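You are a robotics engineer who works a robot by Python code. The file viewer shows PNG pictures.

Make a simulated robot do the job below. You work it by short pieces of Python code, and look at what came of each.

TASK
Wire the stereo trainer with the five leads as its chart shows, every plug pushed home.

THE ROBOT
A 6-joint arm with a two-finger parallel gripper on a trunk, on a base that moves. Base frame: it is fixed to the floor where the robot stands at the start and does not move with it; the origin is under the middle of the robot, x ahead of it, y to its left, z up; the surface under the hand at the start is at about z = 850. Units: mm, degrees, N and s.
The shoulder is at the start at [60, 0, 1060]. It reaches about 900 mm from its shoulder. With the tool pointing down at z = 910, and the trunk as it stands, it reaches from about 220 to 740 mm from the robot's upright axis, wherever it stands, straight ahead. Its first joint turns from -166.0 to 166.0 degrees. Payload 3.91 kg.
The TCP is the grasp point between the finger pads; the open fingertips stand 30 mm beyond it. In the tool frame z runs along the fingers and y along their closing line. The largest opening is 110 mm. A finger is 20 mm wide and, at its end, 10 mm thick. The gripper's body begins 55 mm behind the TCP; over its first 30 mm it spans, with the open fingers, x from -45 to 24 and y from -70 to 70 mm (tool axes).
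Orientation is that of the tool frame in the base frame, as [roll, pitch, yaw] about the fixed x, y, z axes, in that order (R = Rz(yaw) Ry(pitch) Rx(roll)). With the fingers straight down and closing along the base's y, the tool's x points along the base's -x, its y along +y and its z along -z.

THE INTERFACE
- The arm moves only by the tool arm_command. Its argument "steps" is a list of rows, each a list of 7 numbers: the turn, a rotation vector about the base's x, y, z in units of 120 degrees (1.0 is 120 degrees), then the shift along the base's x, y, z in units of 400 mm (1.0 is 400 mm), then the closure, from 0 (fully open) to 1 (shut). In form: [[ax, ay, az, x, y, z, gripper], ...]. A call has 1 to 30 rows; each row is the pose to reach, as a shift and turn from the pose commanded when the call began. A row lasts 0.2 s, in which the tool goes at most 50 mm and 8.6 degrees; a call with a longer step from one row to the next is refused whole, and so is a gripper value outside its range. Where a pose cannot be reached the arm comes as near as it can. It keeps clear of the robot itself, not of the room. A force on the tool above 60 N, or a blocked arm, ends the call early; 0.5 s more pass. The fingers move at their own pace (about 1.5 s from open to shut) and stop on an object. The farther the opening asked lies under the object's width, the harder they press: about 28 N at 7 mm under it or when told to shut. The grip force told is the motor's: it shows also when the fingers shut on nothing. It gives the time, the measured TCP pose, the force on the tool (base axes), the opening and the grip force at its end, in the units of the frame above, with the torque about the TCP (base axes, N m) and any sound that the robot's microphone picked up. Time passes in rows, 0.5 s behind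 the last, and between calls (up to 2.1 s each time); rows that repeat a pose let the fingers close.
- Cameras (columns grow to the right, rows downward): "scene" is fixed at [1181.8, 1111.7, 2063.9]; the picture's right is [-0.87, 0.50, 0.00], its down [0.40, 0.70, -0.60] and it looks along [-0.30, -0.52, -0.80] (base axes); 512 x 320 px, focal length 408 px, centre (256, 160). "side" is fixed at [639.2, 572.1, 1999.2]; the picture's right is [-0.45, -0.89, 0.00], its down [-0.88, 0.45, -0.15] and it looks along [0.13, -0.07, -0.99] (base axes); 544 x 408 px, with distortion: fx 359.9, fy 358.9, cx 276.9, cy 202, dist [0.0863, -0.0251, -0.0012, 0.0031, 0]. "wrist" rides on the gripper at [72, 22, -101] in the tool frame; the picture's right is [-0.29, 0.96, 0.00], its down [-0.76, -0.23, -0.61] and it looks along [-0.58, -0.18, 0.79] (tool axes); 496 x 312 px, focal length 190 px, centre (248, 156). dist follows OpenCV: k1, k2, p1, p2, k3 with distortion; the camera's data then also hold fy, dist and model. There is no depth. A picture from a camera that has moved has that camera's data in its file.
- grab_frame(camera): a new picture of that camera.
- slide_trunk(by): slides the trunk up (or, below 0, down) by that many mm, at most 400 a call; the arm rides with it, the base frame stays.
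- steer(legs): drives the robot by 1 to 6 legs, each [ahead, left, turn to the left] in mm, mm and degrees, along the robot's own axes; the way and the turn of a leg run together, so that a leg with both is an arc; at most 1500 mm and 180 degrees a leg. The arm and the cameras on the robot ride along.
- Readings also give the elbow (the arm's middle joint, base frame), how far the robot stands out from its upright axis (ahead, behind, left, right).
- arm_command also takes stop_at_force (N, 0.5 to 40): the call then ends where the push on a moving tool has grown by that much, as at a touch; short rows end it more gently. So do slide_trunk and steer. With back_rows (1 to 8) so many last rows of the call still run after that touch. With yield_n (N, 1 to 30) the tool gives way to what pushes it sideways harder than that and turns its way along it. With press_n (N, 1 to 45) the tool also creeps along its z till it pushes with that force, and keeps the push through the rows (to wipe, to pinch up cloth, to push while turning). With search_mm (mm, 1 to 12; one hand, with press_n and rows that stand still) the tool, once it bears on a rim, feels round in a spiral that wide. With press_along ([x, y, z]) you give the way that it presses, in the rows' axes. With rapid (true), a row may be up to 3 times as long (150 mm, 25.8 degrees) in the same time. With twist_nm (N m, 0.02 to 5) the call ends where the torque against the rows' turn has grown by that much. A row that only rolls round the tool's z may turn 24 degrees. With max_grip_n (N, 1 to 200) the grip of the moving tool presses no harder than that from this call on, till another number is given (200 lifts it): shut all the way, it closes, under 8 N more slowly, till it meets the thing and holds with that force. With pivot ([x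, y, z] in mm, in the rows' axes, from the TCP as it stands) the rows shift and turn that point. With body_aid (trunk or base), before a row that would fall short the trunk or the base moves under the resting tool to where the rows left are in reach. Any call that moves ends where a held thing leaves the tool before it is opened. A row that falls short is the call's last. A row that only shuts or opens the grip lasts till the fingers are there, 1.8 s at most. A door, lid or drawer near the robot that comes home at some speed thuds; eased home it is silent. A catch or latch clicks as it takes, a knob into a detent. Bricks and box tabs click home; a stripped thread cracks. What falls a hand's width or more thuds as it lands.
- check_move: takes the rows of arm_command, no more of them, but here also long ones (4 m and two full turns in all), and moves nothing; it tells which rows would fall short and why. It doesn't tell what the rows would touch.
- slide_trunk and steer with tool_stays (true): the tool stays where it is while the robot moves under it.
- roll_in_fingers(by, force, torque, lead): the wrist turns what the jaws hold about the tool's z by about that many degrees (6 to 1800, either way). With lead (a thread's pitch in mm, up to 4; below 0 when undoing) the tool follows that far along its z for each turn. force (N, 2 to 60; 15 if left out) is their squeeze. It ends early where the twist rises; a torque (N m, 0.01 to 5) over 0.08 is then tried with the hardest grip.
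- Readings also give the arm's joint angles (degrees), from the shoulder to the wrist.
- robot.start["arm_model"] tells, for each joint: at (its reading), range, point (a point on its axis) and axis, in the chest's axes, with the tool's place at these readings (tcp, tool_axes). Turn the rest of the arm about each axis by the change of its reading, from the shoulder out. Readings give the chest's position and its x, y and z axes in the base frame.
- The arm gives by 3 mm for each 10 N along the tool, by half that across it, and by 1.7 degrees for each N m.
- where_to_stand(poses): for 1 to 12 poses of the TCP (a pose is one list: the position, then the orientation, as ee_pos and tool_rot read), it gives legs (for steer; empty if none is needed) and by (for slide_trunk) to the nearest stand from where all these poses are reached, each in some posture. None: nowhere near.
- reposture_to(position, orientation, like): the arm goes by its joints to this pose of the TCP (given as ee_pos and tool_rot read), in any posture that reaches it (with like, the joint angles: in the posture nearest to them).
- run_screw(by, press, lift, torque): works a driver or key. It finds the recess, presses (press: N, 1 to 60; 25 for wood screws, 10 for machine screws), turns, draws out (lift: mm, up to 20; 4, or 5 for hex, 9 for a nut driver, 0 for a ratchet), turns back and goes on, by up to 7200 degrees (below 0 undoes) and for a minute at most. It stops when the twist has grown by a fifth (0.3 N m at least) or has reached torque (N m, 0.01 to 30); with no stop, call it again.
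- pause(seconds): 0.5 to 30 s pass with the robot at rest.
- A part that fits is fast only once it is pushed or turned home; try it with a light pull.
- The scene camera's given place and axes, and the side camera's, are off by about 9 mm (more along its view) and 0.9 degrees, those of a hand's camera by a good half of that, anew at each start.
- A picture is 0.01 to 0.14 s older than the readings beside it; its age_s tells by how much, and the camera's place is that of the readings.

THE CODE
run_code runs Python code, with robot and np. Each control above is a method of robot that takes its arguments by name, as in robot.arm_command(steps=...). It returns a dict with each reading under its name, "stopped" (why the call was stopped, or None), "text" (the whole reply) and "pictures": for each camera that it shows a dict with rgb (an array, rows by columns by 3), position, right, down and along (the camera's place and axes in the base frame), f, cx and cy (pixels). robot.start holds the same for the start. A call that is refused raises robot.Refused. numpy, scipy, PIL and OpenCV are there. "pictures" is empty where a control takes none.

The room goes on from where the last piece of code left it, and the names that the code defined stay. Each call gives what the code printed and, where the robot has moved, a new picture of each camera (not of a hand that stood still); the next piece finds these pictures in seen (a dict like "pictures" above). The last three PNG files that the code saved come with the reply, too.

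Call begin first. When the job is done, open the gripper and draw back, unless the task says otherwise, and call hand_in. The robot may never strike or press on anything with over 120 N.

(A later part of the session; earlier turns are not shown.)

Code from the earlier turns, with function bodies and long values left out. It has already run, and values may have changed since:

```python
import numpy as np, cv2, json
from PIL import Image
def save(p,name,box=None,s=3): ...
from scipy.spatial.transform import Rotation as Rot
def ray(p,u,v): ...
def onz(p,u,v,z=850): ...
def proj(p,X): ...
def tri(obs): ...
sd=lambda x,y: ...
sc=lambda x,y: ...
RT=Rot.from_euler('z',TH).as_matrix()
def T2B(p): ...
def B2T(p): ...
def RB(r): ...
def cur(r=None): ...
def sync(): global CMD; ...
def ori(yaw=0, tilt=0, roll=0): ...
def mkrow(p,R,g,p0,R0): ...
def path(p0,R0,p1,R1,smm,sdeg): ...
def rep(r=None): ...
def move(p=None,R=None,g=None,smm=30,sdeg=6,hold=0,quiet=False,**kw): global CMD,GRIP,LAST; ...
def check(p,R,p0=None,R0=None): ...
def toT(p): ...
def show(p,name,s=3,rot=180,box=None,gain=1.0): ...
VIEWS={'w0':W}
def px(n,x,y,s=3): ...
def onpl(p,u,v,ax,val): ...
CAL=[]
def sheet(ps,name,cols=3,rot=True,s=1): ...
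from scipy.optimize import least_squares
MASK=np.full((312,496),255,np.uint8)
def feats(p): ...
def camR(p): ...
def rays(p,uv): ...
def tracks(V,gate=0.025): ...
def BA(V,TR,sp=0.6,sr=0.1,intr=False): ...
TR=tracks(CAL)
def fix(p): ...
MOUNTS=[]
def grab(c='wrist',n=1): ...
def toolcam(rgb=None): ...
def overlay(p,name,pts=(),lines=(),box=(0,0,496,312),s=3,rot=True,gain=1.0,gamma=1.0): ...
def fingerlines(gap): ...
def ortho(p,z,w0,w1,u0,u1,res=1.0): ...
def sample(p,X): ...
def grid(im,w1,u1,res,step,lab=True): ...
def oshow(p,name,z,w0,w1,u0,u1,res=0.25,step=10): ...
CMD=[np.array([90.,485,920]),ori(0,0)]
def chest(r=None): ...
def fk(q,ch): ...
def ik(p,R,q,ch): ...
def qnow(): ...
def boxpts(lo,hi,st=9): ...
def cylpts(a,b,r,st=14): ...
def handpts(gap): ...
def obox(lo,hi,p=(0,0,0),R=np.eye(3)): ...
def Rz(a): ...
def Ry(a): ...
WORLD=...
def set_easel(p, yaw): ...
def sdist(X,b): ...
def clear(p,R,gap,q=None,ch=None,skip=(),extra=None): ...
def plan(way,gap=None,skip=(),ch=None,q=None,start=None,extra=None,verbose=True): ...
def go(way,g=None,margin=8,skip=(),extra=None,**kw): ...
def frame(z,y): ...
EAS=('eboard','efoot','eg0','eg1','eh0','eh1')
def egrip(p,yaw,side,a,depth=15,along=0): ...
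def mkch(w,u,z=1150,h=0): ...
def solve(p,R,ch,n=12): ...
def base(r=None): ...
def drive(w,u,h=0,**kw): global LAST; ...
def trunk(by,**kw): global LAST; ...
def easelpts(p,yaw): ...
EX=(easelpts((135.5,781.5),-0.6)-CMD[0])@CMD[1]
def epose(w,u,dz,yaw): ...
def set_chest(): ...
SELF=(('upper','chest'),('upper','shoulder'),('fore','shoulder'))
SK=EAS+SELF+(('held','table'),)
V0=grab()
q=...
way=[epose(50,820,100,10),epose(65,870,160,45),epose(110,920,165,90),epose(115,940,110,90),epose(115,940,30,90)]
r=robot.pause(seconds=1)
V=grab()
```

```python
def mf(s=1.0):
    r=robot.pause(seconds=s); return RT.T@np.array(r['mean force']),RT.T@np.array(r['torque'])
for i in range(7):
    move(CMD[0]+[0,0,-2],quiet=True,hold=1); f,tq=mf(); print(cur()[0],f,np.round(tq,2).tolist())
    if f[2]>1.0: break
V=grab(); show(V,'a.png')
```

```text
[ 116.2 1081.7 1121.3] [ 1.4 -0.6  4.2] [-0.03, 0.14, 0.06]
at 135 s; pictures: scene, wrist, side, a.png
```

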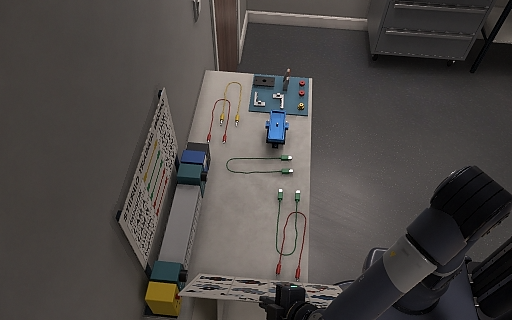

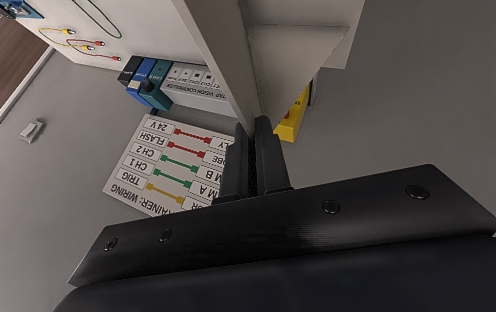

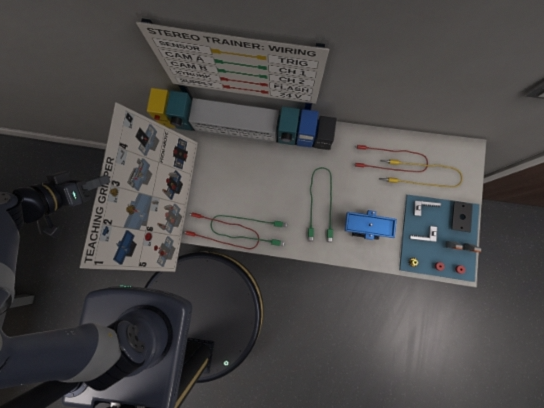

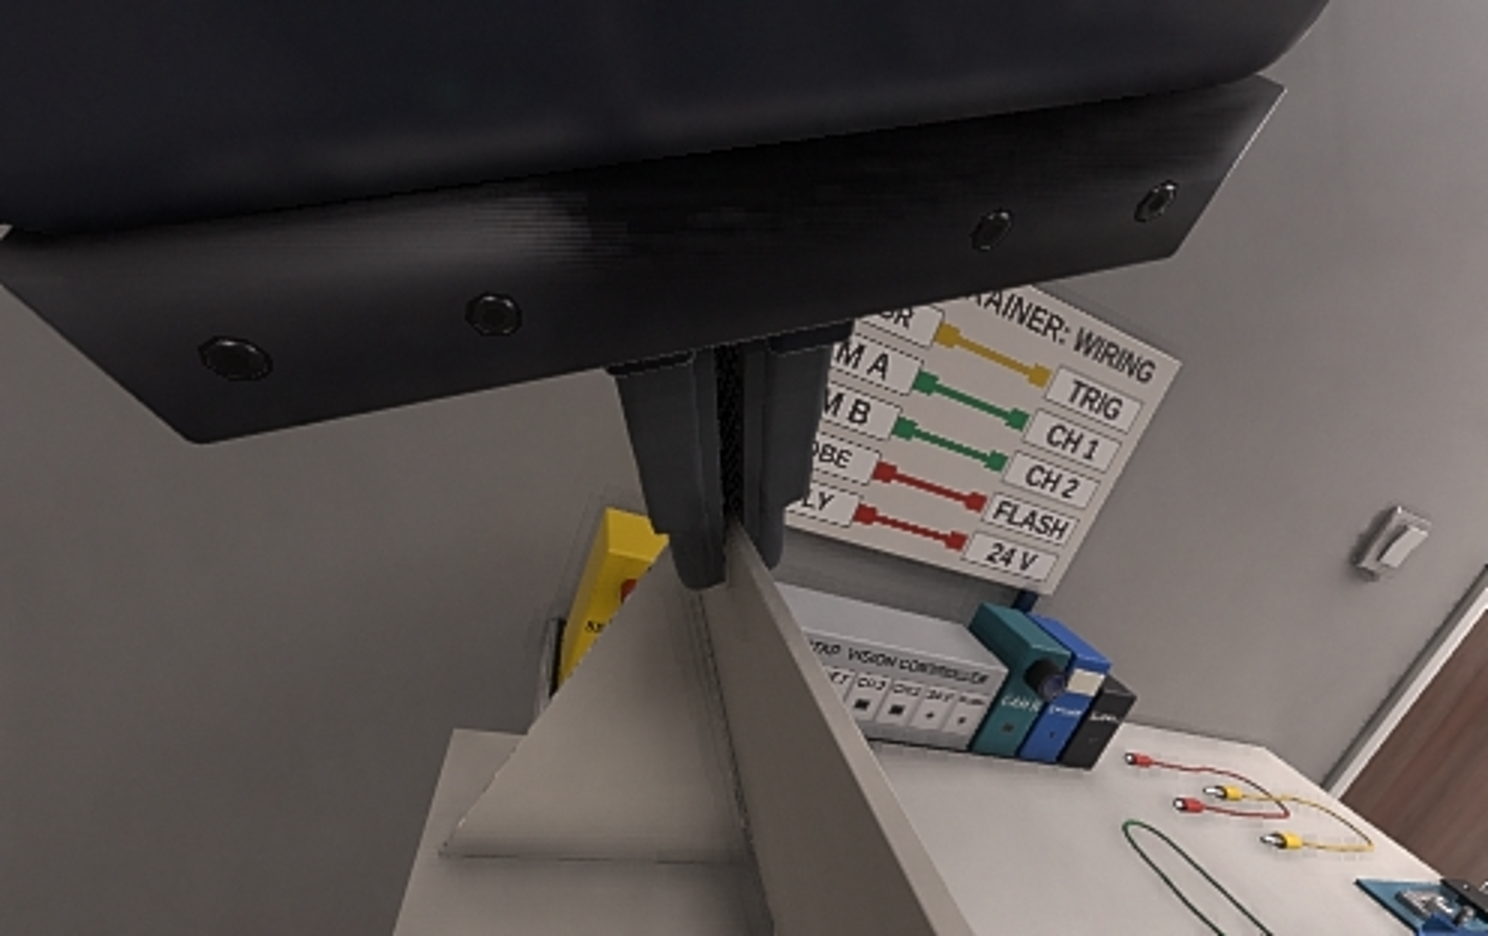

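```python
move(CMD[0]+[0,0,1],hold=1,quiet=True)
move(g=0.87,hold=4); print(mf())
V0=grab()
move(g=0.6,hold=4); print(mf())
V=grab(); sheet([V0,V],'a.png',2,s=1.5)
```

```text
t 137.4 p [ 114.8 1081.3 1121.7] z [0.529, -0.425, -0.735] y [-0.001, 0.865, -0.501] F [-0.6 -0.3 -0.8] gap 14.9 0.0 q [-39.4, 20.1, 0.0, 107.1, -53.0, 56.3, 62.8] stop None {'mean force': [0.1, -0.08, -0.17]}
(array([ 0.2,  0.2, -0.1]), array([ 0.,  0., -0.]))
t 140.1 p [ 114.3 1081.2 1121.2] z [0.53, -0.425, -0.734] y [-0.002, 0.865, -0.502] F [ 0.9 -0.5  0.1] gap 43.8 0.1 q [-39.4, 20.1, 0.0, 107.2, -53.0, 56.3, 62.9] stop None {'mean force': [-0.11, 0.1, -0.11]}
(array([ 0.1, -0.1, -0.1]), array([-0.,  0.,  0.]))
at 141 s; pictures: scene, wrist, side, a.png
```

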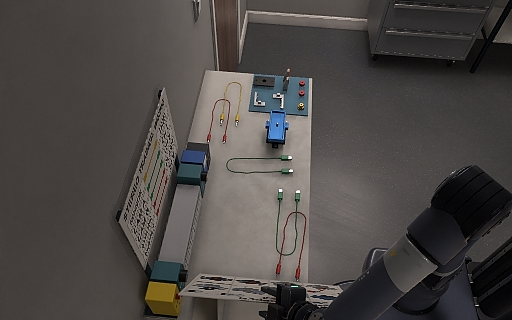

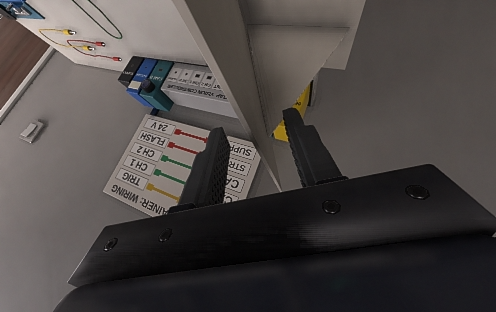

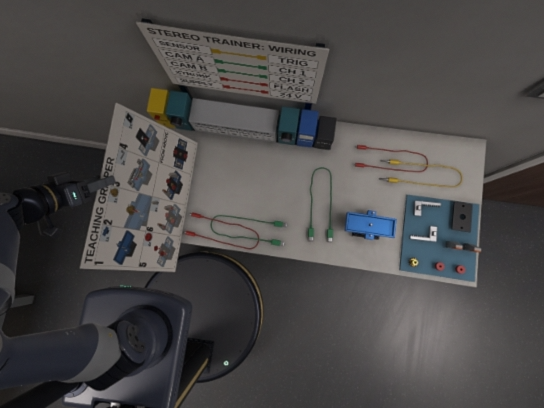

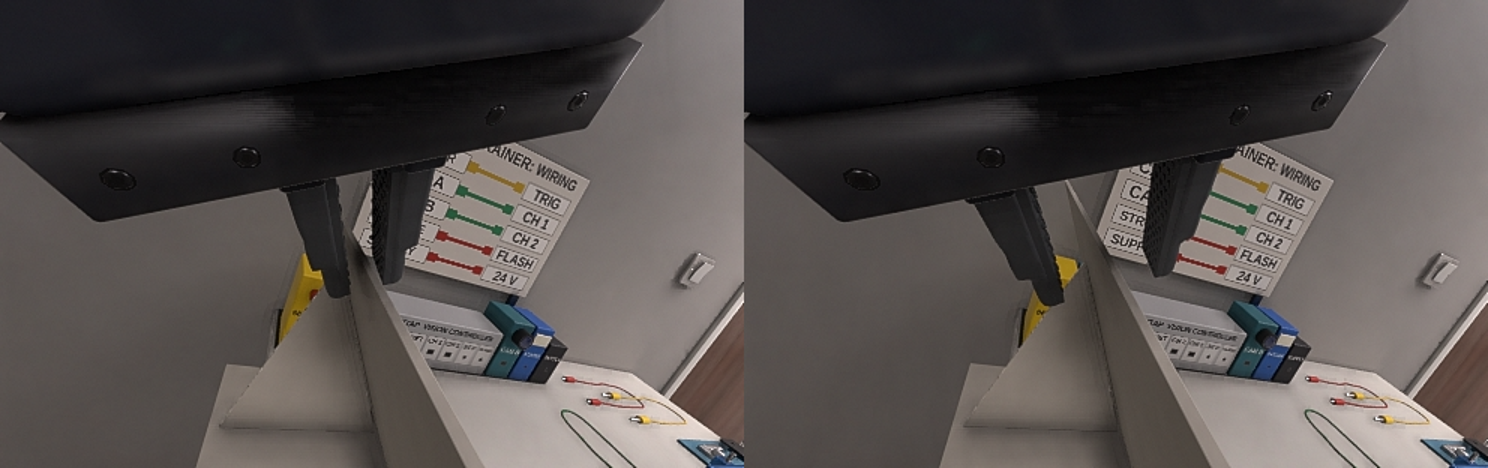

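```python
set_easel([115,936],90)
SK=SELF
go([(CMD[0]+[0,30,52],CMD[1]),(CMD[0]+[-20,20,130],CMD[1]),([80,1000,1280],ori(0,15))],skip=SK)
drive(-340,700); set_chest()
trunk(-60); set_chest()
go([([150,760,1100],ori(0,35)),([230,780,960],ori(0,48))],g=0,skip=SK)
V=grab(n=3); show(V,'a.png'); VIEWS['f0']=V
```

```text
plan: clear [('fingers', 'eboard', 7), ('cam', 'eboard', 41), ('body', 'eboard', 47)] limit 40 err 0.3 q [-10.2  -2.2  92.8  -2.7  74.7  10.6]
Traceback (most recent call last):
  File "code32", line 4, in <module>
    go([(CMD[0]+[0,30,52],CMD[1]),(CMD[0]+[-20,20,130],CMD[1]),([80,1000,1280],ori(0,15))],skip=SK)
    ~~^^^^^^^^^^^^^^^^^^^^^^^^^^^^^^^^^^^^^^^^^^^^^^^^^^^^^^^^^^^^^^^^^^^^^^^^^^^^^^^^^^^^^^^^^^^^^
  File "code19", line 90, in go
    if d<margin or lim<1 or err>2: raise RuntimeError('path refused by my own check')
                                   ^^^^^^^^^^^^^^^^^^^^^^^^^^^^^^^^^^^^^^^^^^^^^^^^^^
RuntimeError: path refused by my own check
at 141 s; pictures: none, as the robot has not moved
```

```python
set_easel([115,931],90)
go([(CMD[0]+[0,30,52],CMD[1]),(CMD[0]+[-20,20,130],CMD[1]),([80,1000,1280],ori(0,15))],skip=SK,margin=5)
drive(-340,700); set_chest()
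trunk(-60); set_chest()
go([([150,760,1100],ori(0,35)),([230,780,960],ori(0,48))],g=0,skip=SK)
V=grab(n=3); show(V,'a.png'); VIEWS['f0']=V
```

```text
plan: clear [('fingers', 'eboard', 11), ('cam', 'eboard', 44), ('body', 'eboard', 49)] limit 40 err 0.3 q [-10.2  -2.2  92.8  -2.7  74.7  10.6]
t 144.8 p [  78.   999.1 1279.2] z [0.259, 0.002, -0.966] y [-0.0, 1.0, 0.002] F [0.5 0.3 1.1] gap 43.8 0.0 q [-10.0, -2.5, 0.0, 92.9, -2.5, 74.8, 10.4] stop None {}
base [-344.8  705.1   -0.1] None
t 146.8 p [  54.2  757.1 1278.9] z [0.262, -0.001, -0.965] y [0.003, 1.0, -0.0] F [-0.1  0.1  0.3] gap 43.8 0.0 q [-10.1, -2.7, 0.0, 93.1, -2.8, 74.7, 10.6] stop None {}
t 148.1 p [  54.6  758.1 1220.2] z [0.262, -0.001, -0.965] y [0.003, 1.0, -0.0] F [ 0.1 -0.5 -0.1] gap 43.8 0.1 q [-10.2, -2.7, 0.0, 93.0, -2.8, 74.7, 10.7] stop None {}
plan: clear [('fingers', 'table', 82), ('fingers', 'lensB', 97), ('fingers', 'ctrl', 103)] limit 17 err 0.3 q [ -11.5   38.6  106.9 -146.2   15.4  154.9]
t 151.8 p [228.6 780.4 958.2] z [0.743, 0.002, -0.669] y [-0.004, 1.0, -0.001] F [ 0.5 -0.  -0.8] gap 109.7 0.0 q [-11.3, 38.4, 0.0, 107.5, -147.7, 15.6, 156.1] stop None {}
at 152 s; pictures: scene, wrist, side, a.png
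```

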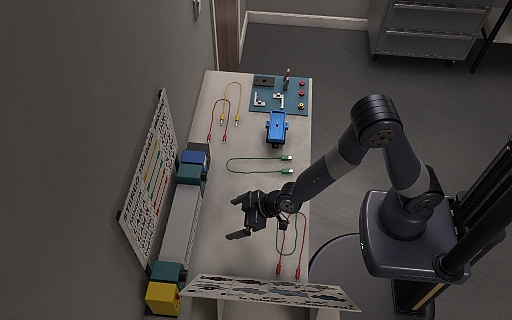

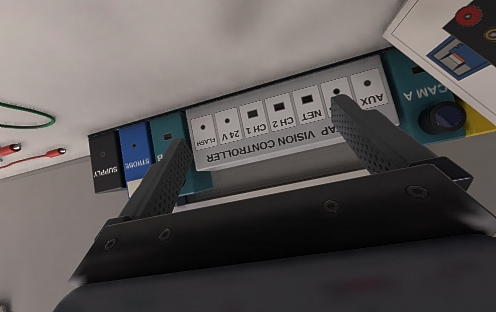

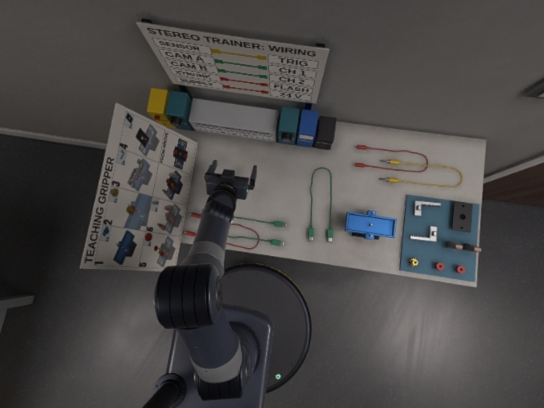

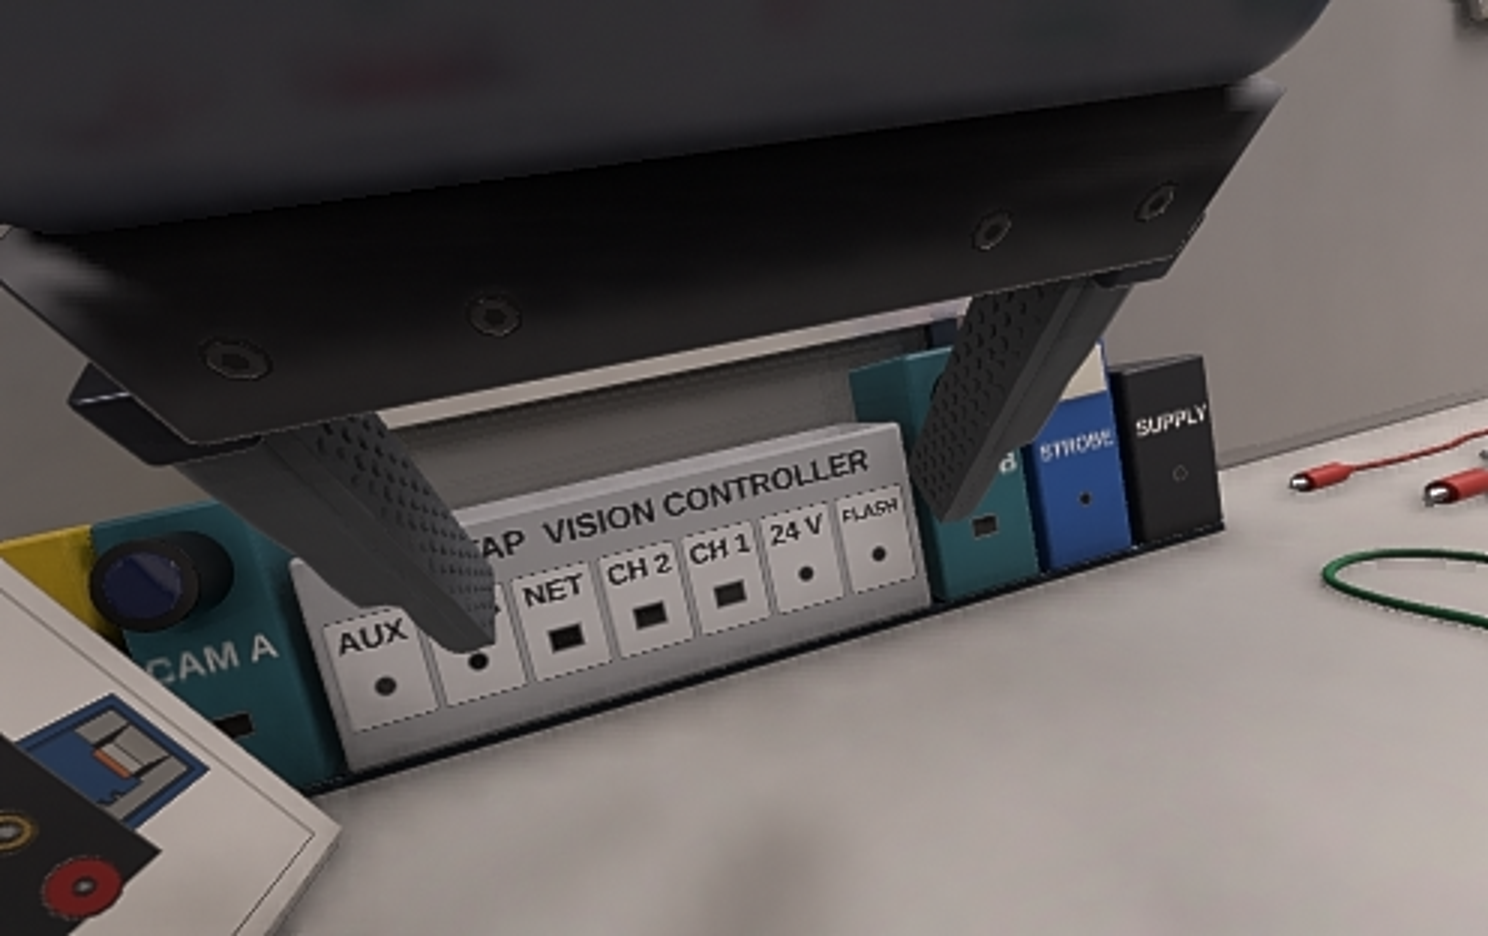

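```python
go([([150,760,1100],ori(0,35))],skip=SK)
trunk(-150,tool_stays=True); set_chest()
print(chest()[0])
FV=[VIEWS['f0']]
for p,o in [([270,830,950],(0,38)),([295,830,930],(5,40)),([295,770,930],(0,40)),([295,710,930],(0,40)),([290,650,925],(0,40)),([295,590,930],(-5,40)),([300,540,930],(-15,40)),([280,600,950],(-25,35)),([280,700,950],(25,35)),([280,800,950],(25,35))]:
    go([(p,ori(*o))],skip=SK,hold=1); FV.append(grab(n=2))
sheet(FV[1:],'a.png',3,s=1.2)
```

```text
plan: clear [('fingers', 'table', 95), ('fingers', 'lensB', 102), ('fingers', 'ctrl', 111)] limit 24 err 0.3 q [ -9.5  10.3 107.4 -11.6  28.1  18.1]
t 153.9 p [ 150.3  760.3 1099.2] z [0.574, -0.003, -0.819] y [0.002, 1.0, -0.003] F [ 0.5 -0.3 -0.3] gap 109.7 0.1 q [-9.6, 10.6, 0.0, 107.4, -12.1, 27.9, 18.6] stop None {}
t 156.7 p [ 150.6  760.3 1099.7] z [0.574, -0.003, -0.819] y [0.002, 1.0, -0.003] F [0.8 0.8 0. ] gap 109.7 0.0 q [-9.6, 2.4, 0.0, 88.6, -7.0, 54.5, 12.0] stop None {}
[-342.9  707.5  938. ]
plan: clear [('fingers', 'eg0', 60), ('fingers', 'eboard', 65), ('fingers', 'ctrl', 66)] limit 62 err 0.3 q [-16.1  28.6  84.8 -19.2  31.2  29.4]
t 158.7 p [269.7 830.7 948.9] z [0.613, -0.0, -0.79] y [0.002, 1.0, 0.001] F [-0.7  0.6  0.2] gap 109.7 0.1 q [-15.9, 28.6, 0.0, 84.8, -18.6, 31.2, 28.9] stop None {}
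plan: clear [('fingers', 'ctrl', 35), ('fingers', 'table', 51), ('fingers', 'eboard', 55)] limit 68 err 0.2 q [-14.   32.6  83.3 -13.8  25.1  19.4]
t 160.1 p [294.4 831.2 930.9] z [0.64, 0.054, -0.766] y [-0.083, 0.997, 0.001] F [ 0.6 -0.  -0.6] gap 109.7 0.1 q [-14.0, 32.5, 0.0, 83.5, -13.5, 24.8, 19.3] stop None {}
plan: clear [('fingers', 'ctrl', 36), ('fingers', 'strobe', 49), ('fingers', 'table', 51)] limit 67 err 0.2 q [ -8.1  31.3  85.4 -12.7  24.1  17.8]
t 161.0 p [293.7 771.8 929.7] z [0.643, 0.006, -0.766] y [-0.006, 1.0, 0.003] F [ 0.  -1.1  0. ] gap 109.7 0.1 q [-7.9, 31.1, 0.0, 85.8, -11.8, 23.7, 16.8] stop None {}
plan: clear [('fingers', 'lensB', 30), ('fingers', 'strobe', 38), ('fingers', 'ctrl', 40)] limit 66 err 0.3 q [-0.4 30.7 86.3 -0.7 22.9  1. ]
t 161.8 p [295.  709.2 930.8] z [0.643, 0.006, -0.766] y [-0.006, 1.0, 0.003] F [ 0.1  0.1 -1.2] gap 109.7 0.0 q [-0.1, 30.8, 0.0, 86.2, 0.9, 22.9, -0.9] stop None {}
plan: clear [('fingers', 'lensB', 31), ('fingers', 'strobe', 39), ('fingers', 'ctrl', 41)] limit 65 err 0.2 q [  7.3  30.9  87.   12.2  22.8 -16.9]
t 163.0 p [288.3 650.6 922.5] z [0.643, 0.007, -0.766] y [-0.007, 1.0, 0.003] F [ 0.5 -0.7  0.6] gap 109.7 0.0 q [7.6, 31.1, 0.0, 87.1, 13.7, 22.5, -18.7] stop None {}
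plan: clear [('fingers', 'lensB', 25), ('fingers', 'strobe', 33), ('fingers', 'ctrl', 38)] limit 66 err 0.2 q [ 13.2  32.4  83.6  12.7  24.8 -17.9]
t 164.0 p [294.1 589.4 928.7] z [0.64, -0.05, -0.767] y [0.082, 0.997, 0.004] F [-0.5  0.2 -0.8] gap 109.7 0.0 q [13.6, 32.6, 0.0, 83.7, 14.1, 24.9, -19.5] stop None {}
plan: clear [('fingers', 'strobe', 17), ('fingers', 'lensB', 19), ('body', 'lensB', 38)] limit 69 err 0.2 q [16.3 34.4 80.3  1.9 25.2 -2.7]
t 165.0 p [299.5 539.1 926.2] z [0.618, -0.162, -0.769] y [0.259, 0.966, 0.004] F [ 0.1 -0.2 -0.2] gap 109.7 0.0 q [16.5, 34.8, 0.0, 80.1, 2.8, 25.3, -3.5] stop None {}
plan: clear [('fingers', 'lensB', 12), ('fingers', 'strobe', 20), ('body', 'lensB', 39)] limit 71 err 0.0 q [  7.1  30.1  81.1 -17.3  36.3  28.9]
t 166.3 p [278.2 598.2 947.4] z [0.524, -0.243, -0.816] y [0.421, 0.907, 0.0] F [-0.3 -0.5  0.9] gap 109.7 0.1 q [7.4, 30.3, 0.0, 81.7, -17.3, 35.1, 28.6] stop None {}
plan: clear [('fingers', 'lensB', 12), ('fingers', 'strobe', 30), ('fingers', 'ctrl', 38)] limit 69 err 0.0 q [  7.   30.1  81.1  27.4  41.4 -48.4]
t 168.6 p [279.1 700.1 948.2] z [0.516, 0.25, -0.819] y [-0.427, 0.904, 0.007] F [-0.8  0.9 -0.4] gap 109.7 0.1 q [7.2, 30.3, 0.0, 81.1, 28.1, 41.7, -49.1] stop None {}
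plan: clear [('fingers', 'lensB', 13), ('fingers', 'strobe', 30), ('fingers', 'ctrl', 32)] limit 70 err 0.3 q [ -5.5  29.9  81.4  18.7  36.7 -31.5]
t 170.0 p [278.4 799.7 950.3] z [0.517, 0.248, -0.819] y [-0.425, 0.905, 0.006] F [1.  0.5 0.7] gap 109.7 0.1 q [-5.3, 29.9, 0.0, 81.5, 19.5, 36.9, -32.1] stop None {}
at 170 s; pictures: scene, wrist, side, a.png
```

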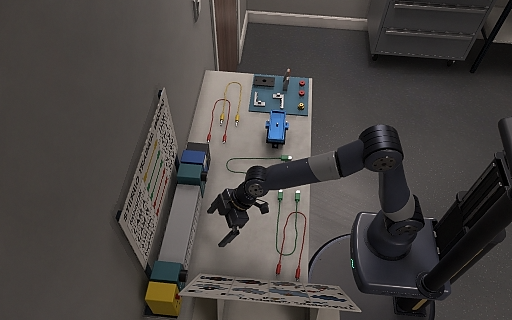

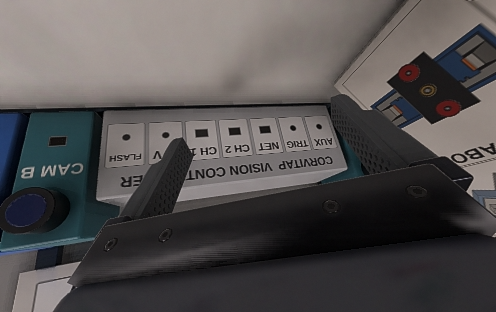

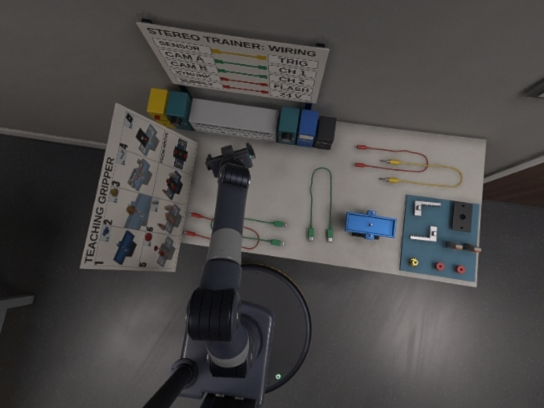

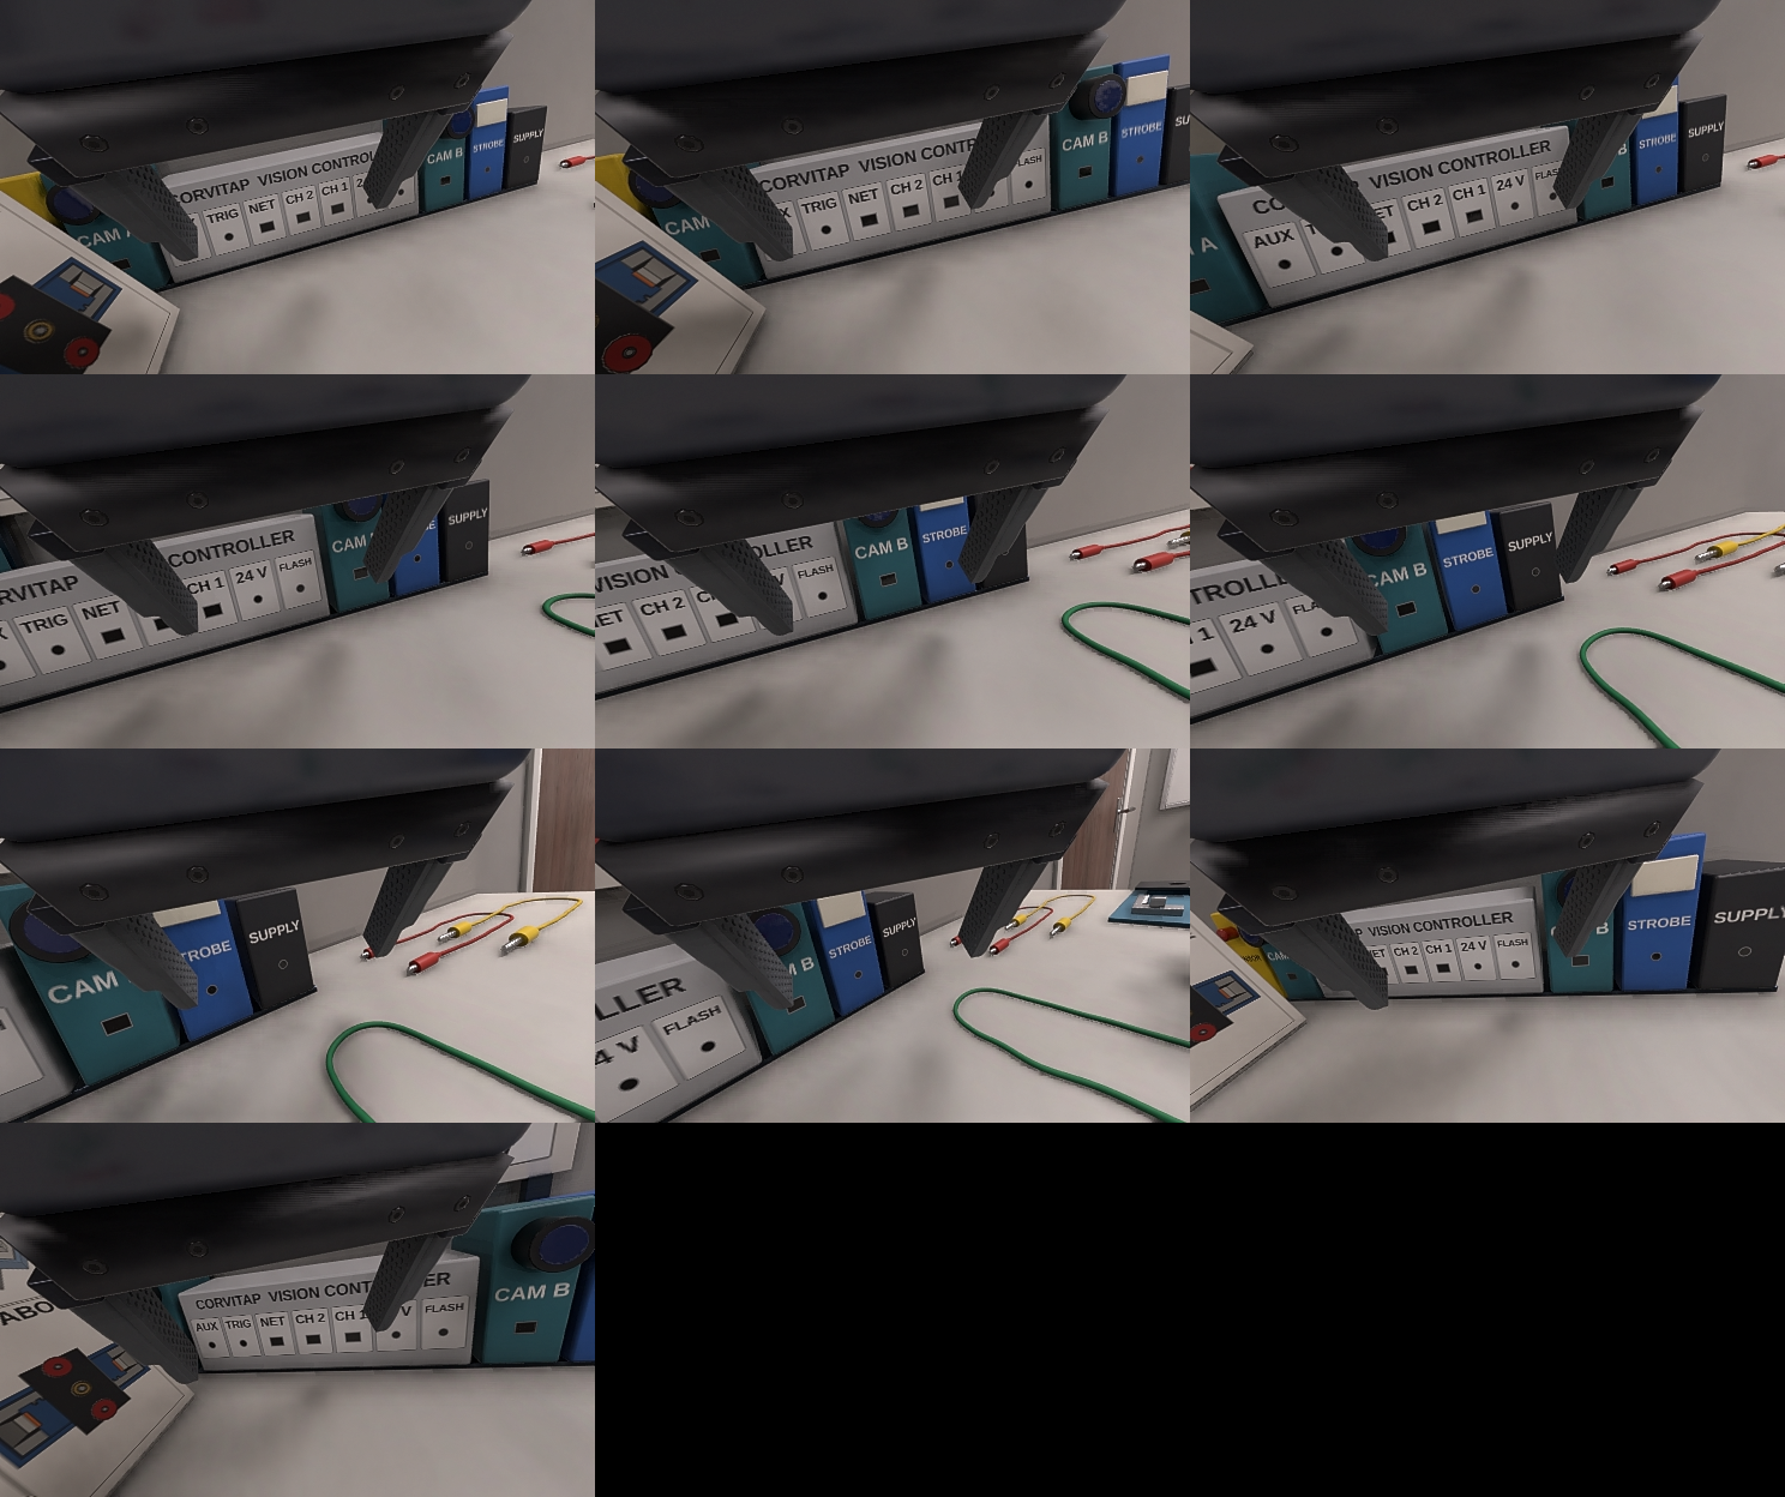

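```python
def unfix(p):
    q=dict(p); q['position']=p['raw'][0]; q['right'],q['down'],q['along']=p['raw'][1].T; q['fixed']=False; return q
ALL=CAL+[unfix(p) for p in FV]
TRF=tracks([unfix(p) for p in FV],gate=0.03); print(len(TRF))
TRA=TR+[(X,[(i+len(CAL),u,v) for i,u,v in ob]) for X,ob in TRF]
x=BA(ALL,TRA,sp=0.55,sr=0.085)
def applyBA(V,x,sp,sr):
    out=[]
    for i,v in enumerate(V):
        dv=x[9+6*i:15+6*i]; q=dict(v); R0=camR(v)
        R=Rot.from_rotvec(dv[3:]*sr,degrees=True).as_matrix()@R0@Rot.from_rotvec(x[3:6],degrees=True).as_matrix()
        q['position']=v['position']+R0@x[:3]+dv[:3]*sp; q['right'],q['down'],q['along']=R.T; q['fixed']=True; out.append(q)
    return out
FB=applyBA(ALL,x,0.55,0.085)[len(CAL):]
XP=x[9+6*len(ALL):].reshape(-1,3)[len(TR):]
m=(np.abs(XP[:,0]-365)<6)&(XP[:,2]>860)&(XP[:,2]<950)&(XP[:,1]>490)
A=np.c_[np.ones(m.sum()),XP[m,1]-750,XP[m,2]-890]; sol=least_squares(lambda c:A@c-XP[m,0],[365,0,0],loss='cauchy',f_scale=0.5).x; print(m.sum(),np.round(sol,4).tolist())
def panel(p,u0,u1,z0,z1,res=0.25,off=0):
    us=np.arange(u1,u0,-res)-res/2; zs=np.arange(z1,z0,-res)-res/2
    Z,U=np.meshgrid(zs,us,indexing='ij'); return sample(p,np.stack([PW(U)+off,U,Z],-1))
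PW=lambda u:sol[0]+sol[1]*(u-750)
ims=[grid(panel(FB[i],480,1000,850,990,0.33),990,1000,0.33,20) for i in (3,9,10)]
Image.fromarray(np.vstack(ims)).save('a.png')
print('mount',np.mean([m[0] for m in MOUNTS],0),np.std([m[0] for m in MOUNTS],0))
```

```text
491
corr [-5.25, 1.1, 5.6, 0.25, 0.04, -0.46, -0.0, -0.0, 0.0] sd [0.25, 0.64, 0.61, 0.04, 0.05, 0.04, 0.01, 0.01, 0.01] cost 6350 n 5020 med px 0.16947119663258536 view rms [0.49, 0.53, 0.55, 0.06, 0.05, 0.09]
359 [363.232, 0.0067, 0.0029]
mount [  71.2   21.4 -101.1] [0.7 0.8 0.8]
at 170 s; pictures: a.png
```

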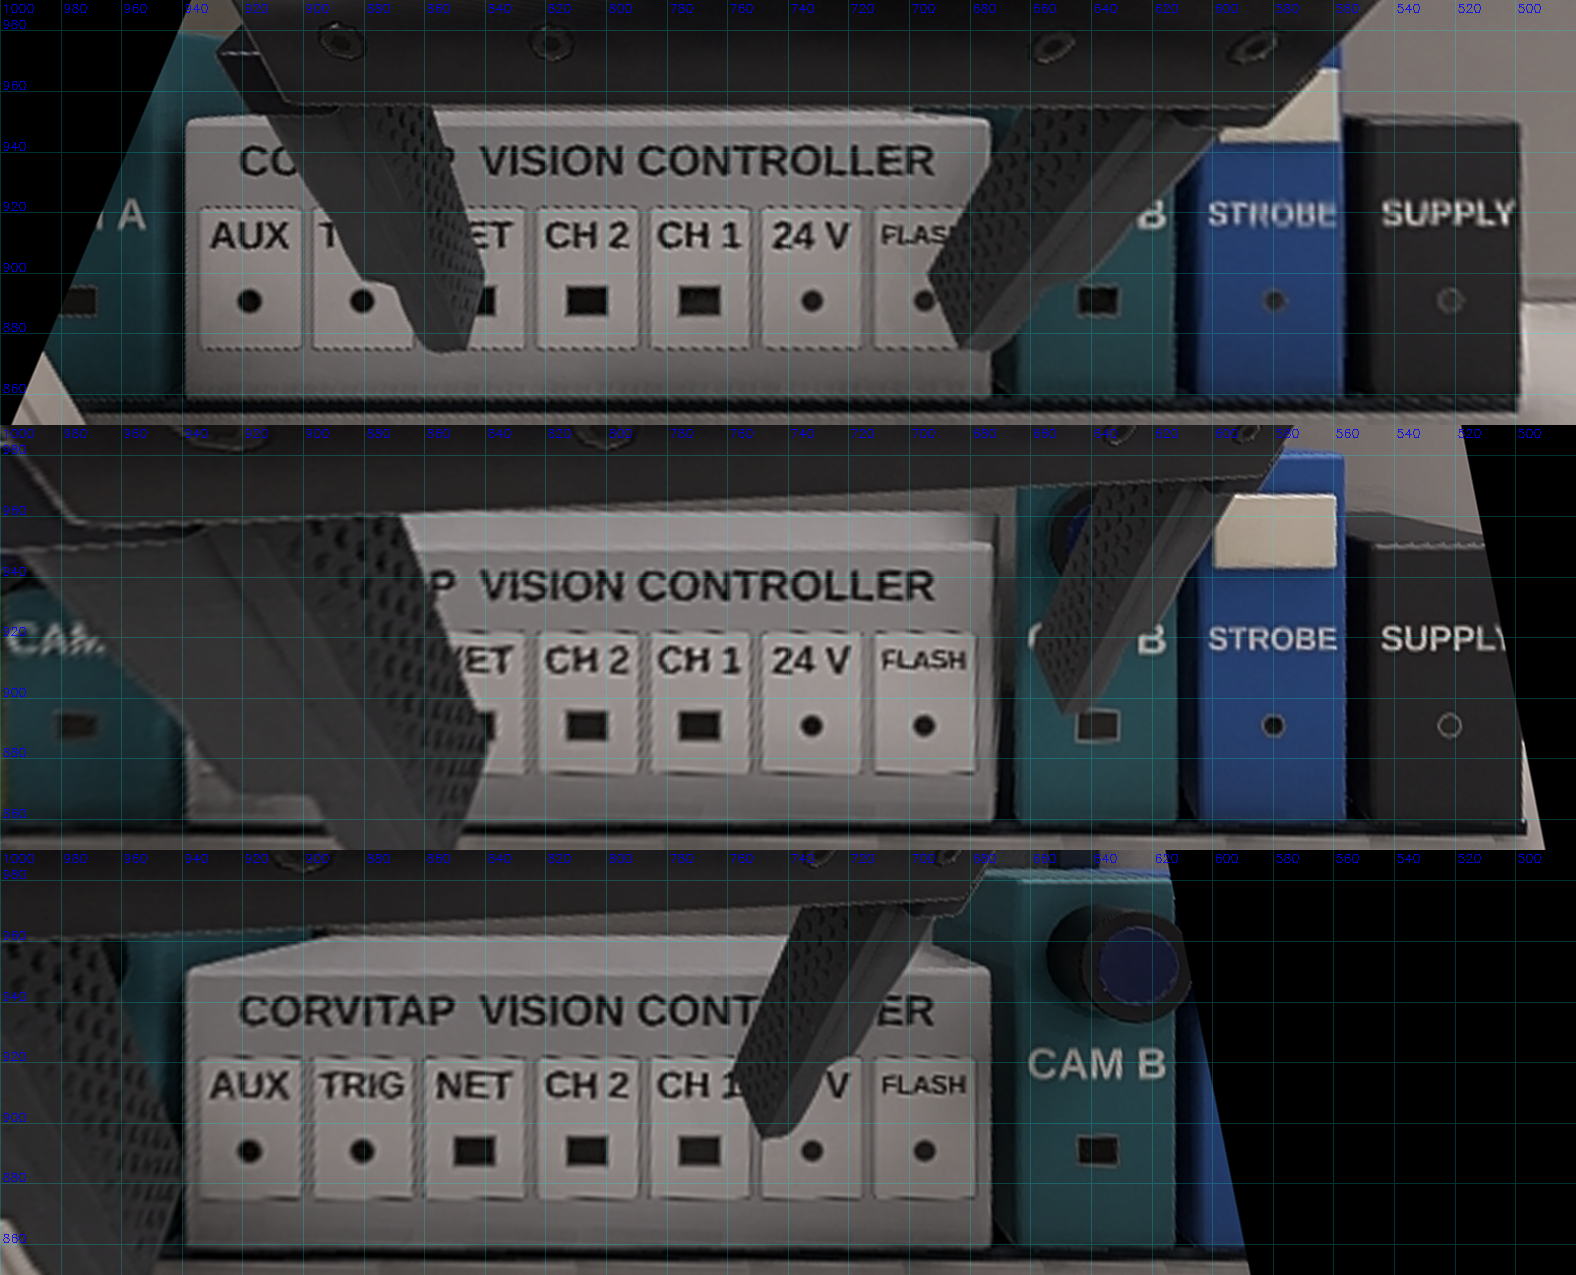

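```python
DT=x[:3].copy(); DR=x[3:6].copy()
CAMP0=np.mean([m[0] for m in MOUNTS],0); CAMR0=Rot.from_matrix([m[1] for m in MOUNTS]).mean().as_matrix()
TC=toolcam(); print(TC['position'])
SOCK=dict(SUPPLY=521.5,STROBE=579.7,CAMB=637.8,FLASH=694.9,V24=732.0,CH1=769.1,CH2=806.3,NET=843.4,TRIG=880.5,AUX=917.7,CAMA=975)
rows=[]
for k,u in SOCK.items():
    ims=[]
    for p in FB:
        c=proj(p,[PW(u),u,890.7])
        if 12<c[0]<484 and 12<c[1]<300 and MASK[int(c[1])-3:int(c[1])+4,int(c[0])-3:int(c[0])+4].all(): ims.append(panel(p,u-12,u+12,878.7,902.7,0.1))
    im=np.median(ims,0).astype(np.uint8); im=(255*(im/255.)**0.6).astype(np.uint8)
    for a in range(20,240,20): cv2.line(im,(a,116),(a,124),(0,255,255),1); cv2.line(im,(116,a),(124,a),(0,255,255),1)
    cv2.putText(im,k+' %d'%len(ims),(4,16),0,0.5,(255,255,0),1); rows.append(im)
rows.append(rows[0]*0)
Image.fromarray(np.vstack([np.hstack(rows[:6]),np.hstack(rows[6:])])).save('a.png')
rgb=np.median([c['rgb'] for c in CAL[10:16]]+[FV[8]['rgb']],0).astype(np.uint8)
a=overlay(toolcam(CAL[12]['rgb']),None,lines=fingerlines(109.9),box=(160,120,210,170),s=14,gamma=0.6)
b=overlay(toolcam(CAL[12]['rgb']),None,lines=fingerlines(109.9),box=(315,85,365,135),s=14,gamma=0.6)
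Image.fromarray(np.hstack([b,a])).save('b.png')
```

```text
[ 68.6  15.1 -97.3]
at 170 s; pictures: a.png, b.png
```

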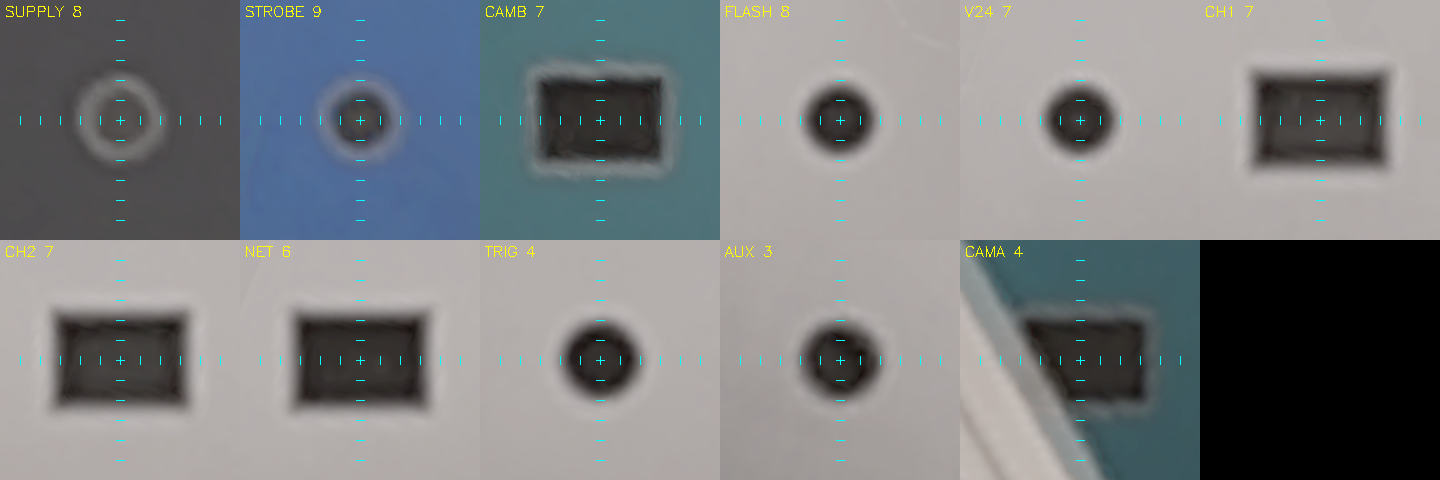

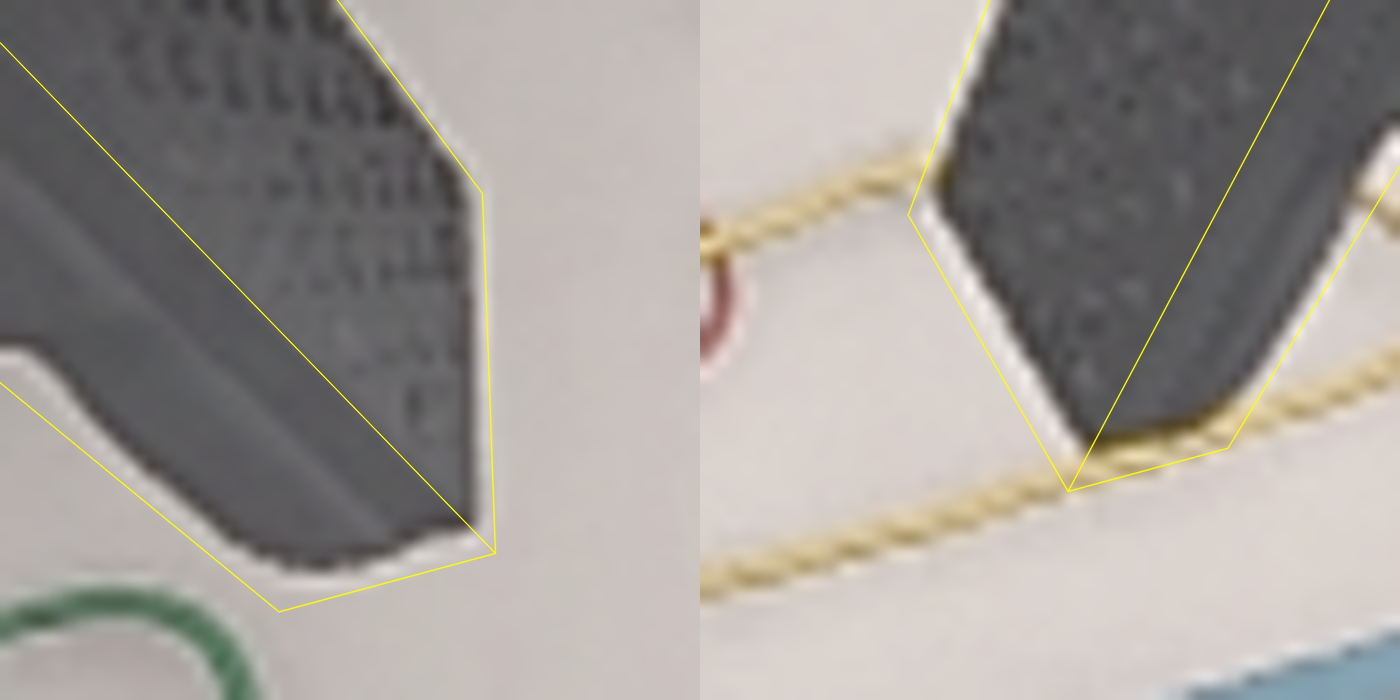

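```python
DT=np.array([-5.25,0.6,6.3]); DR=np.array([0.26,0.01,-0.44]); TC=toolcam(); print(TC['position'])
SZ=890.7; SYAW=-0.38
for k in('supply','strobe','ctrl','left','lensA','lensB'): WORLD.pop(k)
WORLD.update(supply=obox([361,495,850],[462,549,951]),strobe=obox([361.5,555,850],[462,666,981]),ctrl=obox([362.5,672,850],[462,940,951]),left=obox([364.5,946,850],[462,1066,981]),
  lensB=obox([343,620,936],[365,656,972]),lensA=obox([345,957,936],[368,993,972]))
TILT=40
def gpose(front,yaw,back=12.5,z=858.3,tilt=TILT):
    # hand pose that takes a lying plug whose body front is at 'front', pointing along yaw
    R=ori(yaw,tilt,180); d=Rz(yaw)@[1,0,0]; tip=np.array([front[0],front[1],z])-back*d
    return tip-30*R[:,2],R
go([([200,700,1100],ori(0,20))],g=0.64,skip=SK)
trunk(100); set_chest()
drive(-335,250); set_chest()
p,R=gpose((349,303),90)
go([([200,270,1150],ori(90,5,-170)@Rz(80)@Rz(-80) if 0 else ori(-80,0)),([300,270,1050],ori(90,30,180)),(p+[0,0,45],R)],skip=SK,hold=1)
V=grab(n=2); show(V,'a.png',rot=0); oshow(V,'b.png',858,270,410,230,430,0.16)
```

```text
[ 68.6  15.1 -96.5]
plan: clear [('fingers', 'ctrl', 40), ('fingers', 'lensB', 74), ('fingers', 'table', 80)] limit 40 err 0.3 q [ 1.  16.5 68.8  0.3 74.6 -1. ]
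t 172.4 p [ 201.3  700.9 1098. ] z [0.342, 0.007, -0.94] y [-0.002, 1.0, 0.007] F [-0.4  0.4 -0.6] gap 39.7 0.0 q [1.0, 16.8, 0.0, 68.8, 0.8, 74.4, -1.3] stop None {}
t 174.2 p [ 199.7  700.9 1197.7] z [0.342, 0.008, -0.94] y [-0.006, 1.0, 0.007] F [0.5 0.5 0.6] gap 39.7 0.1 q [1.0, 16.7, 0.0, 68.9, 0.8, 74.4, -1.3] stop None {}
base [-333.6  239.2    0.1] None
t 177.0 p [ 211.5  238.1 1197.9] z [0.342, 0.009, -0.94] y [-0.008, 1.0, 0.007] F [0.2 0.5 0.3] gap 39.7 0.0 q [1.0, 16.8, 0.0, 68.8, 0.9, 74.5, -1.3] stop None {}
plan: clear [('fingers', 'table', 47), ('body', 'wall', 51), ('wj', 'wall', 63)] limit 23 err 0.3 q [ 9.4 65.5 42.4 39.8 82.  71.5]
t 184.3 p [349.3 269.3 926.3] z [-0.001, 0.643, -0.766] y [1.0, -0.001, -0.001] F [-0.4 -0.   0.2] gap 39.7 0.1 q [9.5, 65.4, 0.0, 42.4, 39.8, 82.1, 71.5] stop None {}
at 184 s; pictures: scene, wrist, side, a.png, b.png
```

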